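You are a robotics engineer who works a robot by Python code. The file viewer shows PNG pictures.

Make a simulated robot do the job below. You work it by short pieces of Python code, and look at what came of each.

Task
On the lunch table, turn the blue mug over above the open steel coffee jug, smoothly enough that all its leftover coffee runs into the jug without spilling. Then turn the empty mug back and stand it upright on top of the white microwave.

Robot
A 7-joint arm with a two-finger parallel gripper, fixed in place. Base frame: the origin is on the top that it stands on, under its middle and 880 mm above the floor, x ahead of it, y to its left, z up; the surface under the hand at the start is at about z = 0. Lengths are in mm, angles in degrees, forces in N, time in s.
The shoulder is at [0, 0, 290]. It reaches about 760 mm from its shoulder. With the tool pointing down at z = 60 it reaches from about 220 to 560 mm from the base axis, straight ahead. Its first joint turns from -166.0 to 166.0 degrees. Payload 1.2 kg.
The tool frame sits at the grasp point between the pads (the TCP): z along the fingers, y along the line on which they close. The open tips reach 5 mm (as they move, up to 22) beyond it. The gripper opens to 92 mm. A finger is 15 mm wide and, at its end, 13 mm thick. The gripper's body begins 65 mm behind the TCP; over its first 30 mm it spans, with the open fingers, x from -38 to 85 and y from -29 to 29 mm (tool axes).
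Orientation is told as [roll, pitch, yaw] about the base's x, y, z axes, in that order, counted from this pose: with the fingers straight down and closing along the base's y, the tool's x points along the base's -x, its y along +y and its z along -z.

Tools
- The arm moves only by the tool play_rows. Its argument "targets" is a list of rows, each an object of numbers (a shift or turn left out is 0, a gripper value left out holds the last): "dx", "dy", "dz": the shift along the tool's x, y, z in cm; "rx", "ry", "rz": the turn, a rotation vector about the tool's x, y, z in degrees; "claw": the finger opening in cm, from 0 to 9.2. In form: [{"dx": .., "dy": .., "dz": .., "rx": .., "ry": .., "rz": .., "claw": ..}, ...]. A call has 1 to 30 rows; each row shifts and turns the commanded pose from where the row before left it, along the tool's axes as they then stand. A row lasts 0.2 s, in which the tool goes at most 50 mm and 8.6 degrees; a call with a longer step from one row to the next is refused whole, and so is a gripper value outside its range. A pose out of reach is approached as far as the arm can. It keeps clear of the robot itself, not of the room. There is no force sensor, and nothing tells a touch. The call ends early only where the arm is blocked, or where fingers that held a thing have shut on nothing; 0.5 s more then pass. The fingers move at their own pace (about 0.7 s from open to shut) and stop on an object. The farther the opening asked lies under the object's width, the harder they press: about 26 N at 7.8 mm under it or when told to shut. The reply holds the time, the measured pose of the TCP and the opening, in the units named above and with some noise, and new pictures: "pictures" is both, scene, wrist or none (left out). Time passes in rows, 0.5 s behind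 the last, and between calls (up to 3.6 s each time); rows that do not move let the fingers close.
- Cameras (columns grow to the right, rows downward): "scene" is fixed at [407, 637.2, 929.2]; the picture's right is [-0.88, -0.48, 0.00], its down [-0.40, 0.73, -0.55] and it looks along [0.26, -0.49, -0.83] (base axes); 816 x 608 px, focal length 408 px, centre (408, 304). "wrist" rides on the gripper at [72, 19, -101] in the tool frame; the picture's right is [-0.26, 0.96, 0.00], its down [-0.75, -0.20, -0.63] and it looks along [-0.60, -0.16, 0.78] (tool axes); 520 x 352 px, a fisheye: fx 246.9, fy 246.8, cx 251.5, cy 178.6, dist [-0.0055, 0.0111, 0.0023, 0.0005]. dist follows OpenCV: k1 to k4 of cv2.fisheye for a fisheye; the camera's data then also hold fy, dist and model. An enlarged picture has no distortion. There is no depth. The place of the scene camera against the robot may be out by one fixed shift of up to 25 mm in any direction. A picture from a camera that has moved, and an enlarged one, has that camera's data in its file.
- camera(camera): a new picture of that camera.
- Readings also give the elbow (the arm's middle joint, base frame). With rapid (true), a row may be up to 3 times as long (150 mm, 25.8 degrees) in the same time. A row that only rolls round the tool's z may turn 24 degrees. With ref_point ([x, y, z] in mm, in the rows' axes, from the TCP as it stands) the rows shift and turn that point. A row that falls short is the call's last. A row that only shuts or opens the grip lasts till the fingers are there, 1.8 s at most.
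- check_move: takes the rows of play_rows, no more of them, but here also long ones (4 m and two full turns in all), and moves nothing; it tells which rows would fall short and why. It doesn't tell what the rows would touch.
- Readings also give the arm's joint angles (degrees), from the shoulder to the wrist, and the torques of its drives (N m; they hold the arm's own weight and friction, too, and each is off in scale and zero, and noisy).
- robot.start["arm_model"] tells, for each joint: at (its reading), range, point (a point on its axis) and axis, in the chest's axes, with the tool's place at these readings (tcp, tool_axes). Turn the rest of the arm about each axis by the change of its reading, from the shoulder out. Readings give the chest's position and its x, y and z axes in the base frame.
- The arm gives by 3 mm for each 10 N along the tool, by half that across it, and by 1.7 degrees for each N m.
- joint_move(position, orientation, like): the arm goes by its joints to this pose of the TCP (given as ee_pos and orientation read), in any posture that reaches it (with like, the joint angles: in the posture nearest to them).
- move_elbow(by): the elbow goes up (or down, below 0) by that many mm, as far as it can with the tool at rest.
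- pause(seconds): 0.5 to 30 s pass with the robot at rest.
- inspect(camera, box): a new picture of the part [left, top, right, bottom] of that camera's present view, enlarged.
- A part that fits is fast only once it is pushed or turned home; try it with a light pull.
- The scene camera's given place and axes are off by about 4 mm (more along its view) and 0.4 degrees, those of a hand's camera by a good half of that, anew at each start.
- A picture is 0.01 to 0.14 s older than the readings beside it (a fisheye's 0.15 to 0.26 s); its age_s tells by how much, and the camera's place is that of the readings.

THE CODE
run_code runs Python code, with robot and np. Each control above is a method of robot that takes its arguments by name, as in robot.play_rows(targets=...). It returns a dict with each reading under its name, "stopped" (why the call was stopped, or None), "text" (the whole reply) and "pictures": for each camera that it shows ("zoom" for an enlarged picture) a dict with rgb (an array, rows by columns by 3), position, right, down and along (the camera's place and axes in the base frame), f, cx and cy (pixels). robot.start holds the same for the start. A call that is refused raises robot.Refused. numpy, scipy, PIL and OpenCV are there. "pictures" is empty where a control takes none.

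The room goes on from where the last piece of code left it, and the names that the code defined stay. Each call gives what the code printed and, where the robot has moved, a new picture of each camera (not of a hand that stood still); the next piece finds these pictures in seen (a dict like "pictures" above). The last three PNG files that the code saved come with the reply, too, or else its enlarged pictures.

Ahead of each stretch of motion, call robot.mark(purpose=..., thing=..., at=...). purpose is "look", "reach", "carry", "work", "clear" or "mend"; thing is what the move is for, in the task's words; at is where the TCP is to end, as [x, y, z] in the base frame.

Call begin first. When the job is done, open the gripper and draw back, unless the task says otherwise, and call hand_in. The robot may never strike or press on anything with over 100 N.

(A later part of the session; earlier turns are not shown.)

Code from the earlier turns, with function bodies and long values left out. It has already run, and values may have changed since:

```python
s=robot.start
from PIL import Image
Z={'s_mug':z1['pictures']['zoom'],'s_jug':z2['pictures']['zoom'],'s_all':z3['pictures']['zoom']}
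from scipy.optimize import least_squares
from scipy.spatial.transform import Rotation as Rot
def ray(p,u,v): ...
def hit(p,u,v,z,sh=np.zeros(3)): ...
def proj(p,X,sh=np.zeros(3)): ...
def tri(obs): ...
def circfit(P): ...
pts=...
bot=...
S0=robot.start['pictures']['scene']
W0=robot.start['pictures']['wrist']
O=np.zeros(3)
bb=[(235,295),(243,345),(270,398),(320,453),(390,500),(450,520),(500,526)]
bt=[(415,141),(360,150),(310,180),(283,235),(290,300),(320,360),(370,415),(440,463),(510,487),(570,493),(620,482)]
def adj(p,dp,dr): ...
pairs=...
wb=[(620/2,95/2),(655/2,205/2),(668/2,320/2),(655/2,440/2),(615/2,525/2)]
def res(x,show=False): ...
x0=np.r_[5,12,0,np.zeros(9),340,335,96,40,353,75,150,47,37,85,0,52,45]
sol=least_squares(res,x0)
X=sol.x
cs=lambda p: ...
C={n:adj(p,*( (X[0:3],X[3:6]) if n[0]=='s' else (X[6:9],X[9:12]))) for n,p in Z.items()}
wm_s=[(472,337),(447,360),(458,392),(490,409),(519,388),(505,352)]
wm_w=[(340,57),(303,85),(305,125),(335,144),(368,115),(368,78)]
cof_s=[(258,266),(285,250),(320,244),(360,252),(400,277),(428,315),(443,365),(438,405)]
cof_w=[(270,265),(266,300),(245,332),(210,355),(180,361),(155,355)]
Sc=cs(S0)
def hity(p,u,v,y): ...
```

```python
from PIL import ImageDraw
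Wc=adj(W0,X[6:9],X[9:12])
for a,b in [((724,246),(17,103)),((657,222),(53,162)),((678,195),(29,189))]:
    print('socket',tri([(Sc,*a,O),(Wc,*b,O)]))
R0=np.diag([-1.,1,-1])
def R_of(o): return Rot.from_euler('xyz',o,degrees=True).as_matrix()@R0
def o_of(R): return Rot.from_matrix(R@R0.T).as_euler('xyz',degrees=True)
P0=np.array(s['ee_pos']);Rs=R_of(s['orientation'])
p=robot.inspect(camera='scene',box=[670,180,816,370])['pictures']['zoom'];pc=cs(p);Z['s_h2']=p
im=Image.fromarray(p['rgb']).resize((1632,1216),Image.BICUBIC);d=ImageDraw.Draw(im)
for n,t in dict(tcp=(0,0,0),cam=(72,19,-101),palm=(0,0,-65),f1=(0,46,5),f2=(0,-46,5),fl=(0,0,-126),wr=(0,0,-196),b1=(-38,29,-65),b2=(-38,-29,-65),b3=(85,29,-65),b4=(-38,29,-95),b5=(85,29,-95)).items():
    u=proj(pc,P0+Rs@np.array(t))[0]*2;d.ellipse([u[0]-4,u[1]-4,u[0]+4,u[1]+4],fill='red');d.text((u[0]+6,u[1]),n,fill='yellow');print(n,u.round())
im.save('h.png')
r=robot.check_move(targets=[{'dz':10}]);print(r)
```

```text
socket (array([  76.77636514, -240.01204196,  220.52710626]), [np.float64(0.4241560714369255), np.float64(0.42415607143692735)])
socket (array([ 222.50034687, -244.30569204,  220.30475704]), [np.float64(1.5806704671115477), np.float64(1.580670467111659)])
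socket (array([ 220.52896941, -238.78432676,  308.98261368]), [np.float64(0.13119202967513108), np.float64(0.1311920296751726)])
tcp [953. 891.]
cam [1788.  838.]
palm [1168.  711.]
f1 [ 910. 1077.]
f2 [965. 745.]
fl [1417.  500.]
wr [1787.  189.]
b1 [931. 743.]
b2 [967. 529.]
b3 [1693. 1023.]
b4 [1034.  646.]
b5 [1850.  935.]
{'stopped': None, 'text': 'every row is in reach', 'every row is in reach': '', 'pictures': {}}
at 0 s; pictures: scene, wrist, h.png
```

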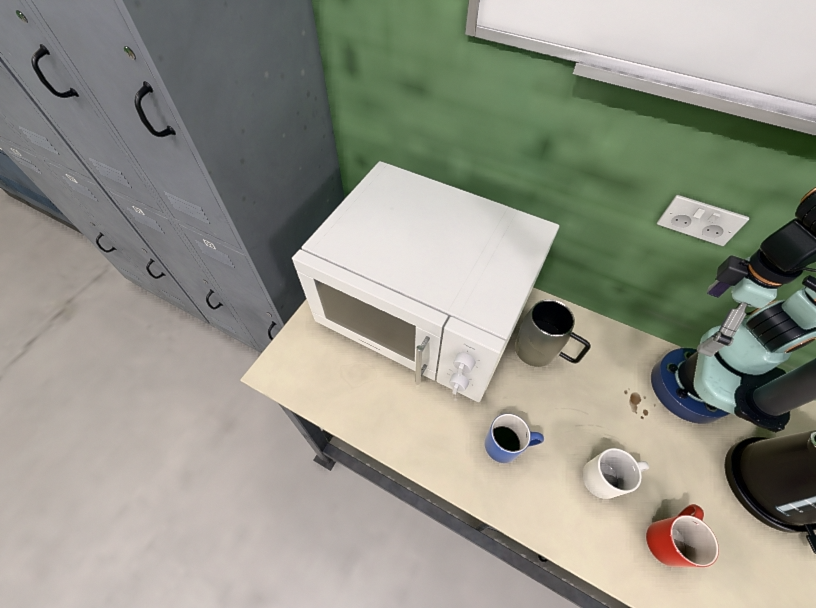

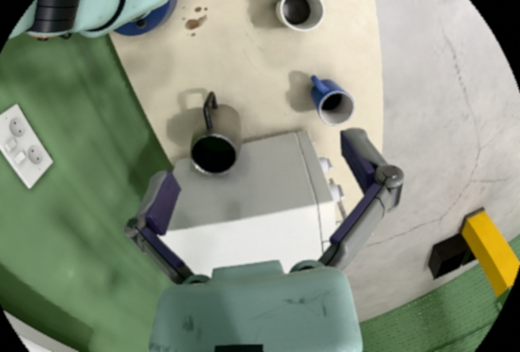

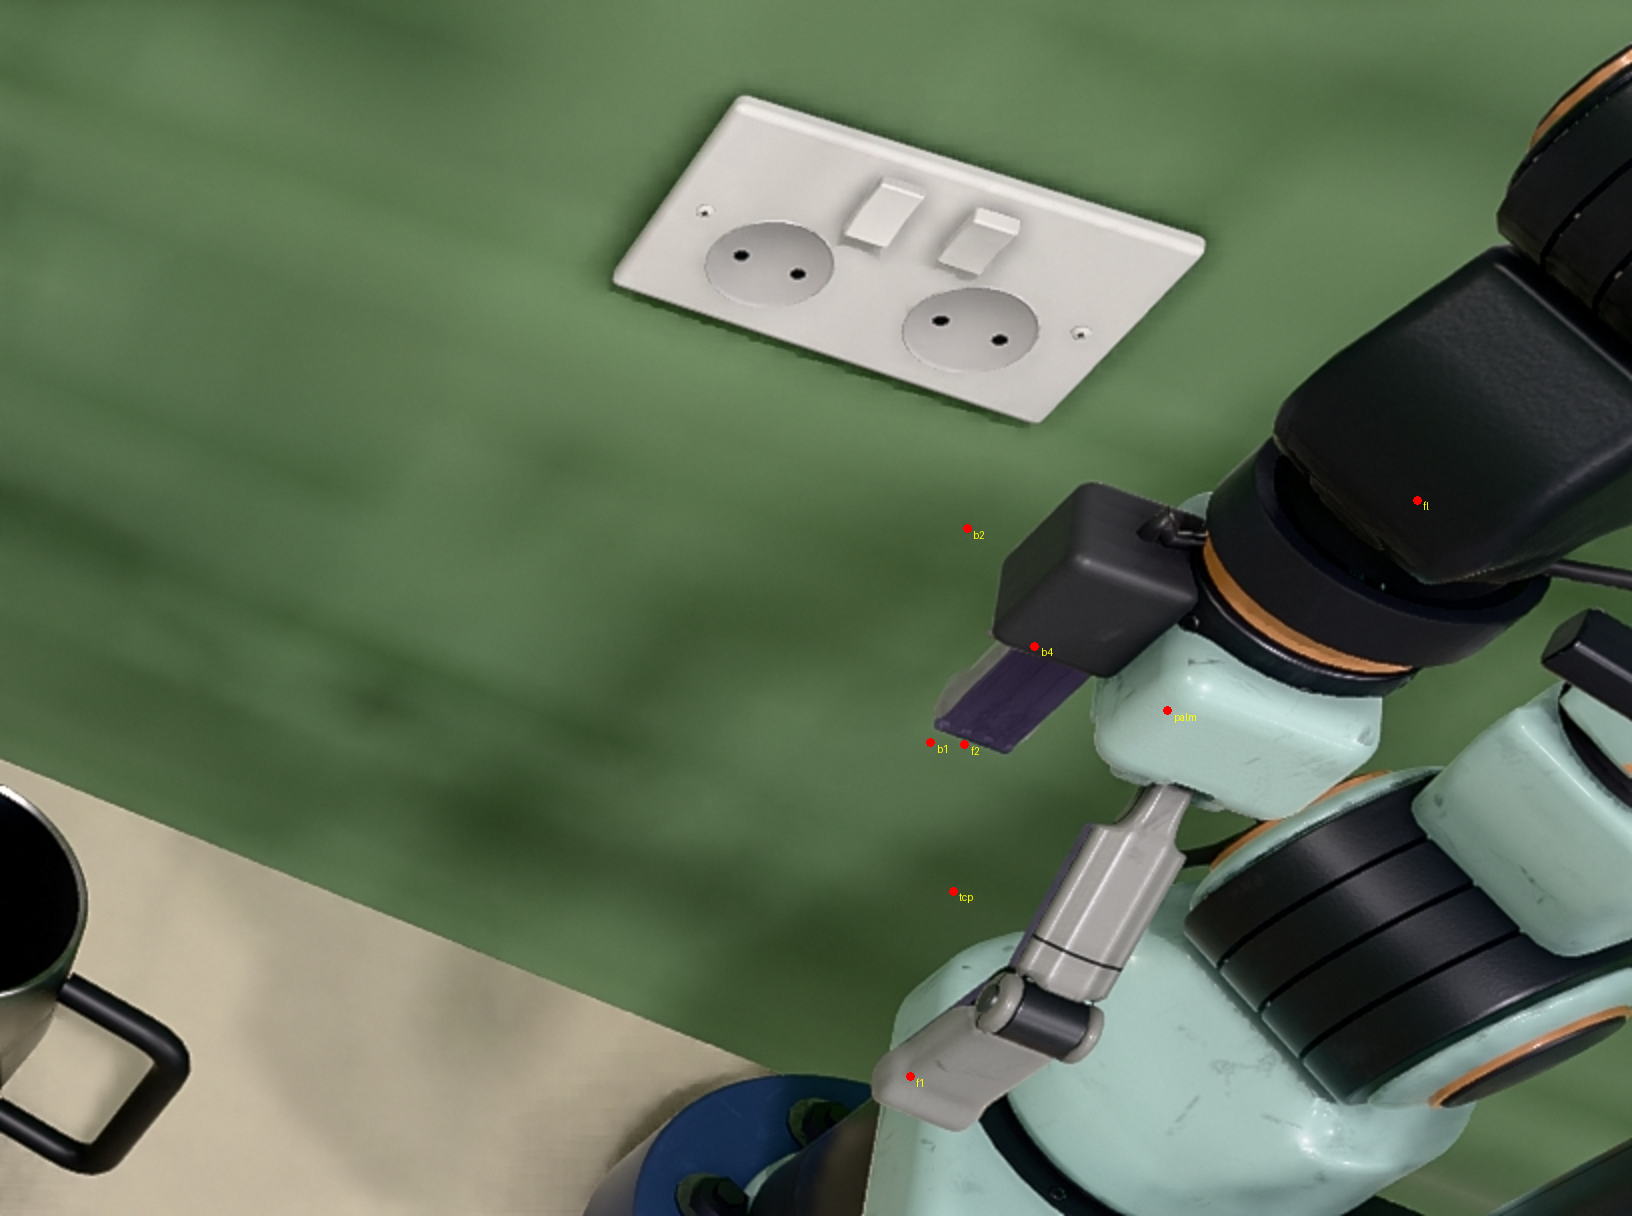

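```python
def totool(p,u,v,ax,val,P=P0,R=Rs):
    o=R.T@(p['position']-P);d=R.T@ray(p,u,v);return (o+d*(val-o[ax])/d[ax]).round(1)
def wcam_tool(p):
    q=dict(p);q['position']=P0+Rs@np.array([72,19,-101.]);return q
w2=wcam_tool(Z['w_mw2']);w1=wcam_tool(Z['w_mw1'])
for n,uv,x in [('pad tip in',(197,312),7.5),('pad tip far',(252,405),-7.5),('pad base in',(82,548),7.5),('pad base far',(160,630),-7.5),('tip outer',(88,350),5),('knuckle',(-5,575),10),('prox pad a',(58,598),7.5),('prox pad b',(228,772),7.5),('pivot',(310,885),7),('palm blk',(400,795),7),('palm blk',(722,747),7),('body',(160,910),20),('body',(985,795),20)]:
    print(n,totool(w2,uv[0]/2,uv[1]/2,0,x))
for n,uv,x in [('pad tip in',(625,92),7.5),('pad base in',(815,365),7.5),('knuckle',(1000,355),10),('tip outer',(820,80),5)]:
    print(n,totool(w1,uv[0]/2,uv[1]/2,0,x))
for y in (10,15,20):
  print(y,[totool(pc,u/2,v/2,1,y) for u,v in [(992,635),(1112,678),(1197,595),(1060,555)]],totool(pc,1085/2,483/2,1,-y))
print('cam corner',[totool(pc,1545/2,655/2,1,y) for y in (0,20,40)])
print('flange',[totool(pc,u/2,v/2,1,0) for u,v in [(1205,510),(1550,590),(1275,410),(1497,215)]])
# handle outline on its plane
MUG=np.array([339.25,334.05,0]);
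def onplane(p,u,v,ang,off=0):
    e=np.array([np.cos(np.radians(ang)),np.sin(np.radians(ang)),0]);n=np.array([-e[1],e[0],0])
    d=ray(p,u,v);o=p['position']-MUG;Q=o+d*(off-o@n)/(d@n);return round(Q@e,1),round(Q[2],1)
for nm in ('s_mug','w_mug'):
    im=Image.fromarray(Z[nm]['rgb']);im=im.resize((im.width*2,im.height*2),Image.BICUBIC);d=ImageDraw.Draw(im)
    e=np.array([np.cos(np.radians(207.5)),np.sin(np.radians(207.5)),0]);n=np.array([-e[1],e[0],0])
    for off,col in((-7,'red'),(7,'yellow')):
        Q=[MUG+e*(39+31*np.cos(a))+np.array([0,0,52+28*np.sin(a)])+n*off for a in np.linspace(-np.pi/2,np.pi/2,30)]
        d.line([tuple(q) for q in proj(C[nm],Q)*2],fill=col)
    im.crop((800,400,1400,900) if nm[0]=='s' else (100,250,600,700)).save(nm+'_h.png')
```

```text
pad tip in [  7.5 -44.7   4.2]
pad tip far [ -7.5 -45.1   4.7]
pad base in [  7.5 -45.9 -31. ]
pad base far [ -7.5 -46.8 -28.8]
tip outer [  5.  -60.5   5.4]
knuckle [ 10.  -51.4 -35. ]
prox pad a [  7.5 -46.  -36.7]
prox pad b [  7.5 -24.5 -56.6]
pivot [  7.  -16.8 -65.4]
palm blk [  7.  -11.4 -60.1]
palm blk [  7.   10.3 -60. ]
body [ 20.  -17.9 -72.8]
body [ 20.   23.9 -72.6]
pad tip in [ 7.5 47.8  5.1]
pad base in [  7.5  48.6 -29.8]
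knuckle [ 10.   56.4 -34.7]
tip outer [ 5.  62.   4.6]
10 [array([-36.4,  10. , -77.1]), array([-16.,  10., -77.]), array([ -17.1,   10. , -101. ]), array([-38.3,  10. , -99.5])] [-36.1 -10.  -99.7]
15 [array([-38.5,  15. , -81.6]), array([-18.4,  15. , -81.5]), array([ -19.4,   15. , -105.2]), array([ -40.4,   15. , -103.8])] [-34.1 -15.  -95.6]
20 [array([-40.6,  20. , -86.1]), array([-20.7,  20. , -86. ]), array([ -21.7,   20. , -109.5]), array([ -42.5,   20. , -108. ])] [-32.  -20.  -91.6]
cam corner [array([  34.1,    0. , -104.5]), array([  22.7,   20. , -120.9]), array([  11.2,   40. , -137.3])]
flange [array([ -22.5,    0. , -110.5]), array([  25.7,    0. , -117.4]), array([ -26.8,    0. , -134.1]), array([ -25.4,    0. , -179.1])]
at 0 s; pictures: s_mug_h.png, w_mug_h.png
```

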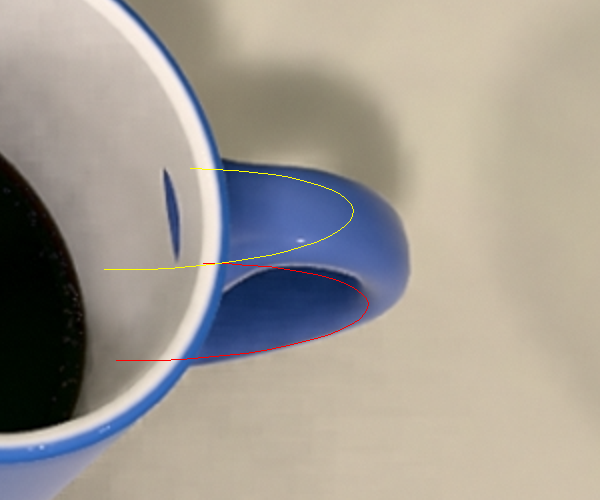

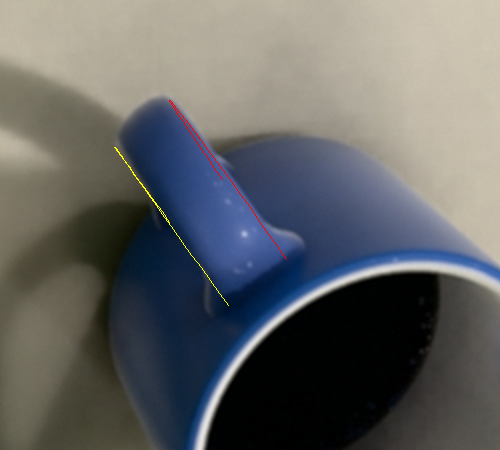

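```python
AM=s['arm_model'];qat=np.array(AM['at']);JP=np.array(AM['point'])+[0,0,290];JA=np.array(AM['axis']);JA/=np.linalg.norm(JA,axis=1)[:,None];RG=np.array(AM['range'])
def rod(a,t):
    K=np.array([[0,-a[2],a[1]],[a[2],0,-a[0]],[-a[1],a[0],0]]);return np.eye(3)+np.sin(t)*K+(1-np.cos(t))*K@K
def fk(q):
    R=np.eye(3);t=np.zeros(3);ps=[];ax=[]
    for i in range(7):
        ps.append(R@JP[i]+t);ax.append(R@JA[i])
        Ri=rod(JA[i],np.radians(q[i]-qat[i]));t=t+R@(JP[i]-Ri@JP[i]);R=R@Ri
    return R@(np.array(AM['tcp'])+[0,0,290])+t,R@R0,np.array(ps),np.array(ax)
mid=RG.mean(1);hw=(RG[:,1]-RG[:,0])/2
def ik(P,R,q0,wl=0.0,wq=0.02):
    def f(q):
        p,r,_,_=fk(q);return np.r_[p-P,Rot.from_matrix(r@R.T).as_rotvec()*300,wq*(q-q0),wl*((q-mid)/hw)**5]
    so=least_squares(f,np.clip(q0,RG[:,0]+.01,RG[:,1]-.01),bounds=(RG[:,0],RG[:,1]));return so.x,np.linalg.norm(so.fun[:6])
def Rtool(h,p,roll=0):
    # heading h, pitch p below level, camera underneath at roll 0
    return Rot.from_euler('z',h,degrees=True).as_matrix()@Rot.from_euler('y',-(90-p),degrees=True).as_matrix()@R0@Rot.from_euler('z',roll,degrees=True).as_matrix()
def boxd(Q,lo,hi):
    d=np.maximum(np.array(lo)-Q,Q-np.array(hi));return np.linalg.norm(np.maximum(d,0),axis=1)+np.minimum(d.max(1),0)
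HA=207.5
def handle_pts(ang=HA):
    e=np.array([np.cos(np.radians(ang)),np.sin(np.radians(ang)),0]);n=np.array([-e[1],e[0],0])
    return np.array([e*(38+(34+5.5*np.cos(b))*np.cos(a))+np.array([0,0,52+(27+5.5*np.cos(b))*np.sin(a)])+n*7.5*np.sin(b) for a in np.linspace(-np.pi/2,np.pi/2,25) for b in np.linspace(0,2*np.pi,8,endpoint=False)])
HP=handle_pts();BP=np.array([[(37.5+2.2*z/96)*np.cos(a),(37.5+2.2*z/96)*np.sin(a),z] for z in np.linspace(0,96,17) for a in np.linspace(0,2*np.pi,48,endpoint=False)])
def hand_clear(Q,op):
    ky=op/2+8;kz=-70+np.sqrt(52.4**2-(ky-15)**2);out={}
    out['palm']=boxd(Q,(-7,-11,-70),(7,11,-60)).min();out['body']=boxd(Q,(-21,-29,-100),(21,29,-65)).min();out['bbox']=boxd(Q,(-38,-29,-95),(85,29,-65)).min()
    u=np.array([ky-15,kz+70])/52.4;y=np.abs(Q[:,1])-15;z=Q[:,2]+70
    L=np.c_[Q[:,0],y*u[0]+z*u[1],-y*u[1]+z*u[0]];out['link']=boxd(L,(-9,0,-7),(9,52,6)).min()
    return {k:round(float(v),1) for k,v in out.items()}
for p in (20,25,30,35):
  for zt in (62,68,74):
    for sh in (0,3):
        R=Rtool(27.5,p);P=np.array([0,0,zt])-sh*R[:,2]
        print(p,zt,sh,hand_clear((HP-P)@R,78),hand_clear((BP-P)@R,78))
q0=np.array(s['joint angles'])
qg,e=ik(MUG+[0,0,68],Rtool(27.5,30),q0,1);print(qg.round(),e,fk(qg)[2][[3,5]].round())
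for h in(-10,-20,-30,-40):
  for q_,ro in((30,100),(15,150),(0,170),(-10,170),(-20,175),(-30,180)):
    R=Rtool(h,q_,-ro);qq,e=ik(np.array([340,70,235]),R,qg+[20,0,0,0,0,0,-ro],1)
    up=R@Rtool(0,30).T@np.array([0,0,1.])
    print(h,q_,ro,qq.round(),round(e,1),fk(qq)[2][[3,5]].round().tolist(),up.round(2))
```

```text
20 62 0 {'palm': -0.6, 'body': -3.5, 'bbox': -6.0, 'link': 5.5} {'palm': 14.5, 'body': 16.1, 'bbox': 16.1, 'link': 6.3}
20 62 3 {'palm': -0.6, 'body': -2.0, 'bbox': -3.0, 'link': 6.9} {'palm': 17.3, 'body': 19.1, 'bbox': 19.1, 'link': 8.0}
20 68 0 {'palm': 2.1, 'body': -0.8, 'bbox': -4.0, 'link': 8.5} {'palm': 14.4, 'body': 18.2, 'bbox': 18.2, 'link': 6.1}
20 68 3 {'palm': 4.8, 'body': 1.5, 'bbox': -1.0, 'link': 10.2} {'palm': 17.1, 'body': 21.2, 'bbox': 21.2, 'link': 7.8}
20 74 0 {'palm': 7.9, 'body': 2.8, 'bbox': -1.9, 'link': 12.3} {'palm': 15.2, 'body': 20.2, 'bbox': 20.2, 'link': 6.0}
20 74 3 {'palm': 9.6, 'body': 5.7, 'bbox': 1.1, 'link': 14.0} {'palm': 18.2, 'body': 23.2, 'bbox': 23.2, 'link': 7.7}
25 62 0 {'palm': 1.0, 'body': -0.6, 'bbox': -3.5, 'link': 7.8} {'palm': 12.0, 'body': 14.7, 'bbox': 14.7, 'link': 5.0}
25 62 3 {'palm': 3.1, 'body': 1.0, 'bbox': -0.5, 'link': 9.5} {'palm': 14.5, 'body': 17.7, 'bbox': 17.7, 'link': 6.8}
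25 68 0 {'palm': 6.5, 'body': 2.4, 'bbox': -1.0, 'link': 11.4} {'palm': 12.3, 'body': 17.2, 'bbox': 17.2, 'link': 4.9}
25 68 3 {'palm': 8.5, 'body': 5.3, 'bbox': 2.0, 'link': 13.1} {'palm': 15.3, 'body': 20.2, 'bbox': 20.2, 'link': 6.7}
25 74 0 {'palm': 11.8, 'body': 7.4, 'bbox': 1.5, 'link': 15.5} {'palm': 14.8, 'body': 19.8, 'bbox': 19.8, 'link': 4.7}
25 74 3 {'palm': 14.1, 'body': 9.9, 'bbox': 4.5, 'link': 17.1} {'palm': 17.8, 'body': 22.8, 'bbox': 22.8, 'link': 6.6}
30 62 0 {'palm': 4.6, 'body': 1.6, 'bbox': -0.7, 'link': 10.5} {'palm': 9.0, 'body': 13.7, 'bbox': 13.7, 'link': 3.4}
30 62 3 {'palm': 7.3, 'body': 4.5, 'bbox': 2.3, 'link': 12.1} {'palm': 11.9, 'body': 16.7, 'bbox': 16.7, 'link': 5.0}
30 68 0 {'palm': 10.2, 'body': 6.6, 'bbox': 2.3, 'link': 14.3} {'palm': 11.7, 'body': 16.7, 'bbox': 16.7, 'link': 3.3}
30 68 3 {'palm': 12.4, 'body': 9.5, 'bbox': 5.3, 'link': 16.0} {'palm': 14.7, 'body': 19.7, 'bbox': 19.7, 'link': 4.9}
30 74 0 {'palm': 16.1, 'body': 11.5, 'bbox': 5.3, 'link': 18.6} {'palm': 14.7, 'body': 19.7, 'bbox': 19.7, 'link': 4.1}
30 74 3 {'palm': 18.1, 'body': 14.1, 'bbox': 8.3, 'link': 20.2} {'palm': 17.7, 'body': 22.7, 'bbox': 22.7, 'link': 5.9}
35 62 0 {'palm': 8.7, 'body': 5.4, 'bbox': 2.3, 'link': 13.1} {'palm': 8.0, 'body': 13.0, 'bbox': 13.0, 'link': 1.9}
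35 62 3 {'palm': 10.7, 'body': 8.3, 'bbox': 5.3, 'link': 14.7} {'palm': 11.0, 'body': 16.0, 'bbox': 16.0, 'link': 3.4}
35 68 0 {'palm': 14.2, 'body': 10.8, 'bbox': 5.7, 'link': 17.2} {'palm': 11.5, 'body': 16.5, 'bbox': 16.5, 'link': 1.9}
35 68 3 {'palm': 16.6, 'body': 13.3, 'bbox': 8.7, 'link': 18.9} {'palm': 14.5, 'body': 19.5, 'bbox': 19.5, 'link': 3.6}
35 74 0 {'palm': 19.9, 'body': 15.8, 'bbox': 9.1, 'link': 21.4} {'palm': 14.9, 'body': 19.9, 'bbox': 19.9, 'link': 3.7}
35 74 3 {'palm': 22.3, 'body': 18.6, 'bbox': 12.1, 'link': 23.0} {'palm': 17.9, 'body': 22.9, 'bbox': 22.9, 'link': 5.6}
[-68.  59. -11. 117.  33. -41.  51.] 0.02707595523977875 [[103. 242. 416.]
 [189. 256. 166.]]
-10 30 100 [-101.   38.  -82.  147.    3.  -20.  -51.] 11.7 [[-6.0, 184.0, 516.0], [183.0, 107.0, 337.0]] [-0.35  0.93  0.12]
-10 15 150 [-102.   71.  -81.  147.    1.  -29.  -73.] 29.2 [[-29.0, 275.0, 382.0], [177.0, 126.0, 287.0]] [-0.59  0.54 -0.6 ]
-10 0 170 [-109.  108.  -77.  147.    3.  -27.  -57.] 26.0 [[-62.0, 268.0, 193.0], [166.0, 124.0, 225.0]] [-0.47  0.23 -0.85]
-10 -10 170 [-113.  118.  -67.  147.   14.  -20.  -39.] 12.8 [[-73.0, 241.0, 144.0], [159.0, 112.0, 194.0]] [-0.31  0.21 -0.93]
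-10 -20 175 [-90.  95. -40. 146.  69. -10. -32.] 0.0 [[20.0, 287.0, 241.0], [159.0, 102.0, 168.0]] [-0.16  0.1  -0.98]
-10 -30 180 [-88. 102. -39. 139.  73.   1. -35.] 0.0 [[28.0, 277.0, 205.0], [173.0, 100.0, 137.0]] [-0.  0. -1.]
-20 30 100 [-57.  17. -12. 145.  50. -10. -38.] 0.0 [[67.0, 91.0, 559.0], [180.0, 128.0, 333.0]] [-0.19  0.98  0.12]
-20 15 150 [-106.   69.  -78.  147.    8.  -17.  -67.] 5.6 [[-47.0, 270.0, 390.0], [167.0, 140.0, 286.0]] [-0.49  0.64 -0.6 ]
-20 0 170 [-107.   87.  -68.  147.   20.  -16.  -62.] 2.4 [[-61.0, 285.0, 292.0], [158.0, 139.0, 234.0]] [-0.42  0.31 -0.85]
-20 -10 170 [-87.  74. -36. 145.  67.  -9. -49.] 0.0 [[31.0, 284.0, 348.0], [159.0, 136.0, 201.0]] [-0.27  0.26 -0.93]
-20 -20 175 [-88.  85. -37. 140.  69.  -1. -48.] 0.0 [[28.0, 290.0, 290.0], [167.0, 133.0, 168.0]] [-0.14  0.13 -0.98]
-20 -30 180 [-87.  95. -38. 134.  72.   7. -50.] 0.0 [[32.0, 286.0, 240.0], [180.0, 128.0, 137.0]] [-0.  0. -1.]
-30 30 100 [-59.  21. -12. 139.  54.   2. -33.] 0.0 [[72.0, 109.0, 551.0], [193.0, 155.0, 333.0]] [-0.01  0.99  0.12]
-30 15 150 [-72.  36. -20. 141.  63.  -3. -65.] 0.0 [[71.0, 179.0, 509.0], [176.0, 165.0, 286.0]] [-0.37  0.71 -0.6 ]
-30 0 170 [-81.  55. -29. 140.  66.  -1. -69.] 0.0 [[53.0, 248.0, 435.0], [170.0, 168.0, 235.0]] [-0.36  0.38 -0.85]
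-30 -10 170 [-84.  68. -32. 138.  68.   3. -61.] 0.0 [[44.0, 275.0, 376.0], [173.0, 167.0, 201.0]] [-0.22  0.3  -0.93]
-30 -20 175 [-86.  80. -35. 134.  70.   8. -61.] 0.0 [[39.0, 288.0, 319.0], [180.0, 162.0, 168.0]] [-0.11  0.15 -0.98]
-30 -30 180 [-86.  90. -38. 128.  72.  14. -64.] 0.0 [[39.0, 288.0, 265.0], [193.0, 155.0, 137.0]] [-0.  0. -1.]
-40 30 100 [-60.  25. -12. 132.  57.  13. -30.] 0.0 [[79.0, 125.0, 541.0], [210.0, 179.0, 333.0]] [0.16 0.98 0.12]
-40 15 150 [-71.  38. -19. 133.  64.  10. -68.] 0.0 [[76.0, 186.0, 501.0], [195.0, 192.0, 286.0]] [-0.24  0.77 -0.6 ]
-40 0 170 [-79.  54. -27. 132.  68.  11. -77.] 0.0 [[63.0, 244.0, 437.0], [190.0, 196.0, 235.0]] [-0.29  0.44 -0.85]
-40 -10 170 [-82.  66. -31. 129.  69.  14. -72.] 0.0 [[54.0, 270.0, 385.0], [192.0, 194.0, 201.0]] [-0.17  0.34 -0.93]
-40 -20 175 [-84.  77. -35. 126.  71.  18. -73.] 0.0 [[49.0, 285.0, 331.0], [199.0, 188.0, 168.0]] [-0.09  0.17 -0.98]
-40 -30 180 [-84.  88. -38. 122.  73.  22. -76.] 0.0 [[48.0, 287.0, 277.0], [210.0, 179.0, 137.0]] [-0.  0. -1.]
at 0 s; pictures: none, as the robot has not moved
```

```python
from scipy.interpolate import PchipInterpolator as PC
from scipy.spatial.transform import Slerp
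JUG=np.array([351.6,72.6,151.2]);WM=np.array([131.6,298.3])
for z in (20,40,60):print('jug level',z,circfit(np.array([hit(C['s_jug'],*u,z) for u in [(310,244),(350,245),(400,258),(440,287),(470,330)]])))
def boxpts(lo,hi,n=4):
    g=np.meshgrid(*[np.linspace(a,b,n) for a,b in zip(lo,hi)]);return np.stack([x.ravel() for x in g],1)
def cylpts(r,z0,z1):return np.array([[r*np.cos(a),r*np.sin(a),z] for z in np.linspace(z0,z1,8) for a in np.linspace(0,2*np.pi,16,endpoint=False)])
HAND={'fing':np.vstack([boxpts((-8,sg*39,-25),(8,sg*55,11)) for sg in(1,-1)]+[boxpts((-11,sg*40,-38),(11,sg*57,-22)) for sg in(1,-1)]+[boxpts((-9,sg*25,-58),(9,sg*42,-40)) for sg in(1,-1)]),
'body':np.vstack([boxpts((-22,-29,-100),(22,29,-65)),boxpts((-39,-15,-105),(-18,15,-77))]),'cam':boxpts((45,-8,-130),(100,46,-88)),'wrist':cylpts(38,-230,-105)}
def cyld(Q,c,r,top):
    a=np.linalg.norm(Q[:,:2]-c[:2],axis=1)-r;b=Q[:,2]-top
    return np.hypot(np.maximum(a,0),np.maximum(b,0))+np.minimum(np.maximum(a,b),0)
def env(Q):
    return {'mw':min(boxd(Q,(419,-80,0),(876,274,265)).min(),boxd(Q,(445,274,40),(580,325,230)).min()),'jug':min(cyld(Q,JUG,48,151.5).min(),cyld(Q,JUG,54,130).min()),'jh':boxd(Q,(252,70,30),(305,95,138)).min(),'white':cyld(Q,WM,42,93).min()}
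def clear(P,R,mug=True):
    out={};parts=dict(HAND)
    if mug:parts['mug']=MT
    for n,T in parts.items():
        for k,v in env(P+T@R.T).items():
            if k not in out or v<out[k][0]:out[k]=(round(float(v)),n)
    return out
GH,GP,GZ=36,30,68
Rg=Rtool(GH,GP);goff=np.array([0,0,GZ])-1.0*Rg[:,2];Pg=MUG+goff
print(hand_clear((HP-goff)@Rg,78),hand_clear((HP-goff)@Rg,92),clear(Pg,Rg,False))
MT=(np.vstack([HP,BP])-goff)@Rg;upT=Rg.T@[0,0,1.];mouthT=(np.array([0,0,96])-goff)@Rg
def lipoff(R):
    a=R@upT;g=np.array([0,0,-1.])+a*a[2];g/=np.linalg.norm(g)+1e-9
    return R@mouthT+38*g,np.degrees(np.arccos(np.clip(a[2],-1,1))),np.degrees(np.arctan2(a[1],a[0]))
def rows(poses,cur,claw=None):
    out=[];P,R=cur
    for i,(p,r) in enumerate(poses):
        d=R.T@(p-P)/10;w=Rot.from_matrix(R.T@r).as_rotvec(degrees=True)
        o=dict(zip(['dx','dy','dz','rx','ry','rz'],[round(float(v),4) for v in np.r_[d,w]]))
        if claw is not None:o['claw']=claw
        out.append(o);P,R=p,r
    return out
CUR=(np.array([189.0,196.2,449.9]),R0.copy())
fw=np.array([np.cos(np.radians(GH)),np.sin(np.radians(GH)),0])
Ppre=Pg-25*fw+[0,0,95]
keys=[(Ppre,Rg),(Pg,Rg),(Pg+[-10,-10,110],Rg),(np.array([325,200,250]),Rtool(5,30))]
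q=qg
for h,q_,ro,lx,ly,lz in [(-28,32,55,-3,-14,62),(-30,33,78,-2,-13,34),(-30,32,95,0,-12,25),(-30,30,110,0,-12,22),(-30,24,128,2,-10,22),(-30,12,148,8,-10,25),(-30,0,163,13,-11,30),(-30,-14,177,18,-11,38)]:
    R=Rtool(h,q_,-ro);lo,th,psi=lipoff(R);P=JUG+[lx,ly,lz]-lo;keys.append((P,R));q,e=ik(P,R,q,1)
    print(round(th),round(psi),P.round(),clear(P,R),q.round(),round(e,1))
keys+=keys[-2:-7:-2]+[(np.array([355,70,370]),Rtool(-22,30)),(np.array([515,110,360]),Rtool(-10,30)),(np.array([515,110,333]),Rtool(-10,30))]
print(robot.check_move(targets=rows(keys[:12],CUR))['text'])
print(robot.check_move(targets=rows(keys,CUR))['text'])
```

```text
jug level 20 (array([350.5,  46.7]), np.float64(50.0), np.float64(0.34))
jug level 40 (array([351.7,  59.8]), np.float64(48.9), np.float64(0.33))
jug level 60 (array([353.,  73.]), np.float64(47.8), np.float64(0.32))
{'palm': 11.1, 'body': 8.1, 'bbox': 4.0, 'link': 9.9} {'palm': 11.1, 'body': 8.1, 'bbox': 4.0, 'link': 12.0} {'mw': (44, 'fing'), 'jug': (128, 'wrist'), 'jh': (111, 'wrist'), 'white': (12, 'cam')}
47 75 [336.  14. 222.] {'mw': (38, 'mug'), 'jug': (22, 'mug'), 'jh': (51, 'fing'), 'white': (243, 'cam')} [-94.  39. -76. 147.  11. -12.   6.] 3.6
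65 81 [342.  19. 208.] {'mw': (33, 'mug'), 'jug': (4, 'fing'), 'jh': (39, 'fing'), 'white': (240, 'wrist')} [-90.  43. -72. 145.  10. -11. -13.] 0.0
78 88 [350.  26. 208.] {'mw': (28, 'mug'), 'jug': (4, 'fing'), 'jh': (36, 'fing'), 'white': (234, 'wrist')} [-90.  45. -71. 143.  10. -10. -28.] 0.0
90 96 [354.  33. 212.] {'mw': (21, 'mug'), 'jug': (8, 'fing'), 'jh': (41, 'fing'), 'white': (228, 'wrist')} [-91.  46. -70. 142.  12.  -9. -41.] 0.0
106 105 [357.  48. 218.] {'mw': (8, 'mug'), 'jug': (18, 'fing'), 'jh': (49, 'fing'), 'white': (207, 'wrist')} [-94.  52. -68. 141.  16.  -8. -52.] 0.0
128 114 [358.  64. 224.] {'mw': (2, 'mug'), 'jug': (23, 'mug'), 'jh': (55, 'mug'), 'white': (160, 'wrist')} [-98.  65. -64. 139.  23.  -5. -58.] 0.0
146 123 [355.  75. 226.] {'mw': (8, 'mug'), 'jug': (29, 'mug'), 'jh': (49, 'body'), 'white': (114, 'wrist')} [-100.   77.  -59.  137.   31.    0.  -61.] 0.0
164 141 [347.  80. 226.] {'mw': (24, 'mug'), 'jug': (31, 'body'), 'jh': (31, 'body'), 'white': (75, 'wrist')} [-101.   89.  -54.  133.   40.    9.  -65.] 0.0
would fall short: row 5 (row 5: joint 4 at its end (1 is at the shoulder); short by 30.0 mm and 8.0 degrees; no clear posture reaches the last pose from here; it does with the tool turned by [8.0, 8.0, -10.0] degrees about the base axes)
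would fall short: row 5 (row 5: joint 4 at its end (1 is at the shoulder); short by 30.0 mm and 8.0 degrees; another posture of the arm reaches the last pose)
at 0 s; pictures: scene, wrist
```

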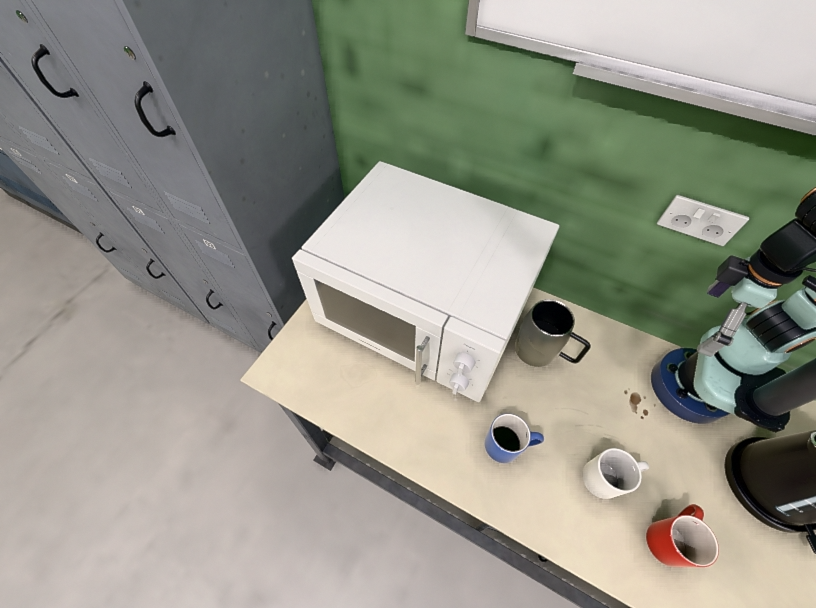

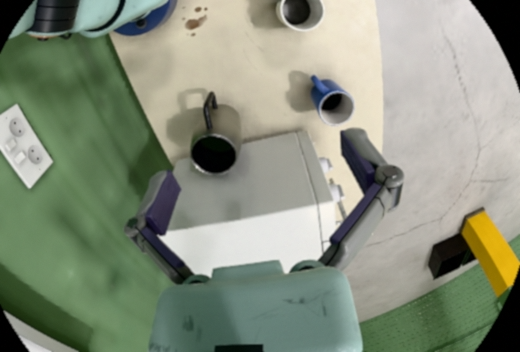

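```python
prof=[(32,55,14,70),(35,80,13,42),(35,97,12,32),(33,112,12,27),(26,130,10,25),(13,150,12,25),(0,165,16,30),(-14,177,20,38)]
for h in (-42,-50,-58):
    keys=[(Ppre,Rg),(Pg,Rg),(Pg+[-10,-10,110],Rg),(np.array([325,200,250]),Rtool(-10,30))]
    q=qg
    for q_,ro,l,lz in prof:
        R=Rtool(h,q_,-ro);lo,th,psi=lipoff(R);P=JUG+[-l*np.cos(np.radians(psi)),-l*np.sin(np.radians(psi)),lz]-lo;keys.append((P,R));q,e=ik(P,R,q,1)
        print(round(th),round(psi),P.round(),clear(P,R),q.round(),round(e,1))
    keys+=keys[-2:-7:-2]+[(np.array([355,70,370]),Rtool(h+15,30)),(np.array([515,110,360]),Rtool(-20,30)),(np.array([515,110,333]),Rtool(-20,30))]
    print(h,robot.check_move(targets=rows(keys,CUR))['text'])
```

```text
47 61 [321.  20. 230.] {'mw': (50, 'mug'), 'jug': (27, 'mug'), 'jh': (53, 'fing'), 'white': (213, 'cam')} [-66.  21. -25. 141.  50.   8.  17.] 0.0
66 69 [331.  23. 217.] {'mw': (40, 'mug'), 'jug': (14, 'fing'), 'jh': (41, 'fing'), 'white': (238, 'wrist')} [-63.  23. -25. 139.  45.   7. -10.] 0.0
78 77 [340.  27. 215.] {'mw': (33, 'mug'), 'jug': (12, 'fing'), 'jh': (40, 'fing'), 'white': (237, 'wrist')} [-62.  24. -26. 137.  44.   7. -27.] 0.0
90 85 [347.  33. 217.] {'mw': (27, 'fing'), 'jug': (14, 'fing'), 'jh': (44, 'fing'), 'white': (231, 'wrist')} [-63.  26. -26. 135.  46.   8. -42.] 0.0
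106 94 [353.  47. 221.] {'mw': (19, 'fing'), 'jug': (22, 'fing'), 'jh': (50, 'fing'), 'white': (207, 'wrist')} [-67.  33. -26. 133.  51.   8. -55.] 0.0
128 105 [354.  63. 224.] {'mw': (15, 'mug'), 'jug': (23, 'mug'), 'jh': (51, 'mug'), 'white': (154, 'wrist')} [-74.  45. -28. 130.  58.  10. -66.] 0.0
147 114 [351.  74. 225.] {'mw': (18, 'mug'), 'jug': (29, 'mug'), 'jh': (53, 'body'), 'white': (104, 'wrist')} [-81.  59. -32. 127.  63.  14. -74.] 0.0
164 129 [345.  80. 226.] {'mw': (27, 'mug'), 'jug': (32, 'body'), 'jh': (37, 'body'), 'white': (65, 'wrist')} [-86.  74. -37. 123.  64.  20. -80.] 0.0
-42 every row is in reach
47 53 [314.  25. 230.] {'mw': (56, 'mug'), 'jug': (27, 'mug'), 'jh': (50, 'fing'), 'white': (194, 'cam')} [-67.  24. -25. 137.  51.  18.  20.] 0.0
66 61 [325.  26. 217.] {'mw': (46, 'mug'), 'jug': (14, 'fing'), 'jh': (37, 'fing'), 'white': (225, 'cam')} [-64.  25. -26. 135.  47.  17.  -6.] 0.0
78 69 [334.  29. 215.] {'mw': (37, 'mug'), 'jug': (12, 'fing'), 'jh': (37, 'fing'), 'white': (232, 'wrist')} [-64.  27. -26. 132.  46.  17. -23.] 0.0
90 77 [342.  34. 217.] {'mw': (32, 'mug'), 'jug': (14, 'fing'), 'jh': (41, 'fing'), 'white': (227, 'wrist')} [-65.  29. -27. 130.  47.  17. -38.] 0.0
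106 86 [349.  47. 221.] {'mw': (21, 'fing'), 'jug': (22, 'fing'), 'jh': (48, 'fing'), 'white': (205, 'wrist')} [-69.  36. -28. 127.  51.  18. -54.] 0.0
128 97 [352.  63. 224.] {'mw': (17, 'fing'), 'jug': (23, 'mug'), 'jh': (50, 'mug'), 'white': (154, 'wrist')} [-75.  48. -31. 124.  57.  20. -68.] 0.0
147 106 [351.  74. 225.] {'mw': (19, 'fing'), 'jug': (29, 'mug'), 'jh': (55, 'mug'), 'white': (104, 'wrist')} [-81.  61. -35. 120.  61.  24. -79.] 0.0
164 121 [347.  81. 226.] {'mw': (22, 'fing'), 'jug': (32, 'body'), 'jh': (42, 'body'), 'white': (65, 'wrist')} [-85.  76. -41. 116.  63.  29. -87.] 0.0
-50 every row is in reach
47 45 [308.  31. 230.] {'mw': (62, 'mug'), 'jug': (27, 'mug'), 'jh': (48, 'fing'), 'white': (177, 'cam')} [-68.  27. -25. 131.  53.  27.  23.] 0.0
66 53 [318.  30. 217.] {'mw': (52, 'mug'), 'jug': (14, 'fing'), 'jh': (34, 'fing'), 'white': (213, 'cam')} [-65.  28. -26. 130.  48.  26.  -2.] 0.0
78 61 [328.  32. 215.] {'mw': (42, 'mug'), 'jug': (12, 'fing'), 'jh': (33, 'fing'), 'white': (228, 'wrist')} [-65.  30. -27. 128.  47.  26. -20.] 0.0
90 69 [337.  36. 217.] {'mw': (35, 'mug'), 'jug': (14, 'fing'), 'jh': (38, 'fing'), 'white': (225, 'wrist')} [-66.  32. -29. 125.  47.  26. -36.] 0.0
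106 78 [346.  48. 221.] {'mw': (24, 'fing'), 'jug': (22, 'fing'), 'jh': (46, 'fing'), 'white': (206, 'wrist')} [-70.  39. -31. 122.  51.  28. -53.] 0.0
128 89 [351.  63. 224.] {'mw': (16, 'fing'), 'jug': (23, 'mug'), 'jh': (49, 'mug'), 'white': (157, 'wrist')} [-76.  52. -34. 117.  56.  30. -70.] 0.0
147 98 [351.  74. 225.] {'mw': (15, 'fing'), 'jug': (29, 'mug'), 'jh': (53, 'mug'), 'white': (110, 'wrist')} [-81.  65. -39. 113.  59.  34. -83.] 0.0
164 113 [348.  81. 226.] {'mw': (18, 'fing'), 'jug': (32, 'body'), 'jh': (47, 'body'), 'white': (71, 'wrist')} [-85.  80. -45. 109.  61.  39. -94.] 0.0
-58 every row is in reach
at 0 s; pictures: scene, wrist
```

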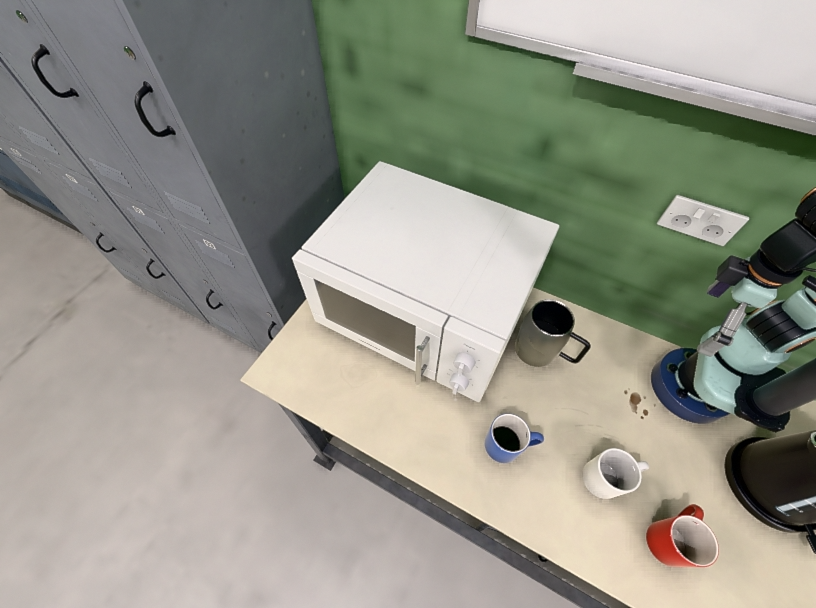

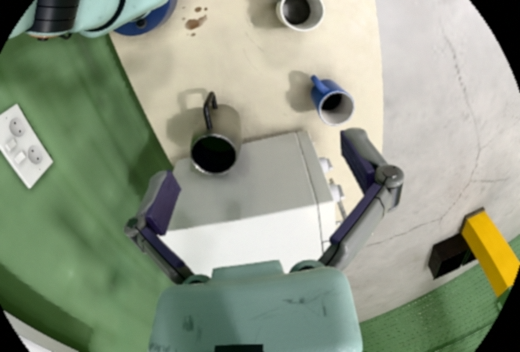

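```python
def ease(n,a=0.3):
    t=np.linspace(0,1,2001);v=np.minimum(1,np.minimum(t,1-t)/a);v=np.sin(v*np.pi/2)**2;c=np.cumsum(v);c/=c[-1]
    return np.interp(np.arange(1,n+1)/n,t,c)
def stepsz(rw):
    return round(max(np.linalg.norm([r['dx'],r['dy'],r['dz']]) for r in rw)*10,1),round(max(np.linalg.norm([r['rx'],r['ry'],r['rz']]) for r in rw),1)
def minclear(poses,mug):
    o={}
    for i,(P,R) in enumerate(poses):
        for k,v in clear(P,R,mug).items():
            if k not in o or v[0]<o[k][0]:o[k]=v+(i,)
    return o
LOG=[]
def play(poses,claw=None):
    global CUR
    r=robot.play_rows(targets=rows(poses,CUR,claw));CUR=poses[-1];LOG.append(r)
    print(r['text']);print('stopped',r['stopped'],'cmd',CUR[0].round(1),o_of(CUR[1]).round(1));return r
def bez(pp,t):
    pp=[np.array(p,float) for p in pp]
    while len(pp)>1:pp=[a*(1-t)+b*t for a,b in zip(pp[:-1],pp[1:])]
    return pp[0]
sl=Slerp([0,1],Rot.from_matrix([CUR[1],Rg]))
path=[(bez([CUR[0],Ppre-30*fw+[0,0,110],Ppre],t),sl(t).as_matrix()) for t in ease(14)]
print(stepsz(rows(path,CUR)),minclear(path,False))
robot.mark(purpose='reach',thing='blue mug',at=Pg.round(1).tolist())
r=play(path)
for n,c,b in [('s_pre','scene',[460,310,700,510]),('w_pre','wrist',[150,10,400,230])]:
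    p=robot.inspect(camera=c,box=b)['pictures']['zoom'];globals()[n]=p
    im=Image.fromarray(p['rgb']);im.resize((im.width*2,im.height*2),Image.BICUBIC).save(n+'.png')
```

```text
(np.float64(40.7), np.float64(7.1)) {'mw': (58, 'fing', 12), 'jug': (133, 'fing', 13), 'jh': (136, 'cam', 13), 'white': (33, 'cam', 13)}
time: 3.6
ee_pos: [317.8, 318.4, 163.2]
orientation: [-0.3, -59.7, 36.0]
grip_width: 91.8
joint angles: [-20.9, 42.8, 44.1, 130.7, 45.0, -44.2, 17.7]
joint torques: [-0.44, -8.22, 1.82, -1.92, 0.43, -0.5, 0.08]
elbow: [193.4, 94.2, 487.6]
joints allow a turn about the tool's z of: [160.0, -190.0]
chest position: [0.7, -0.2, 290.5]
chest axes: [[1.0, 0.0, 0.0], [0.0, 1.0, 0.0], [0.0, 0.0, 1.0]]
stopped None cmd [318.3 318.8 163.5] [ -0. -60.  36.]
at 4 s; pictures: scene, wrist, s_pre.png, w_pre.png
```

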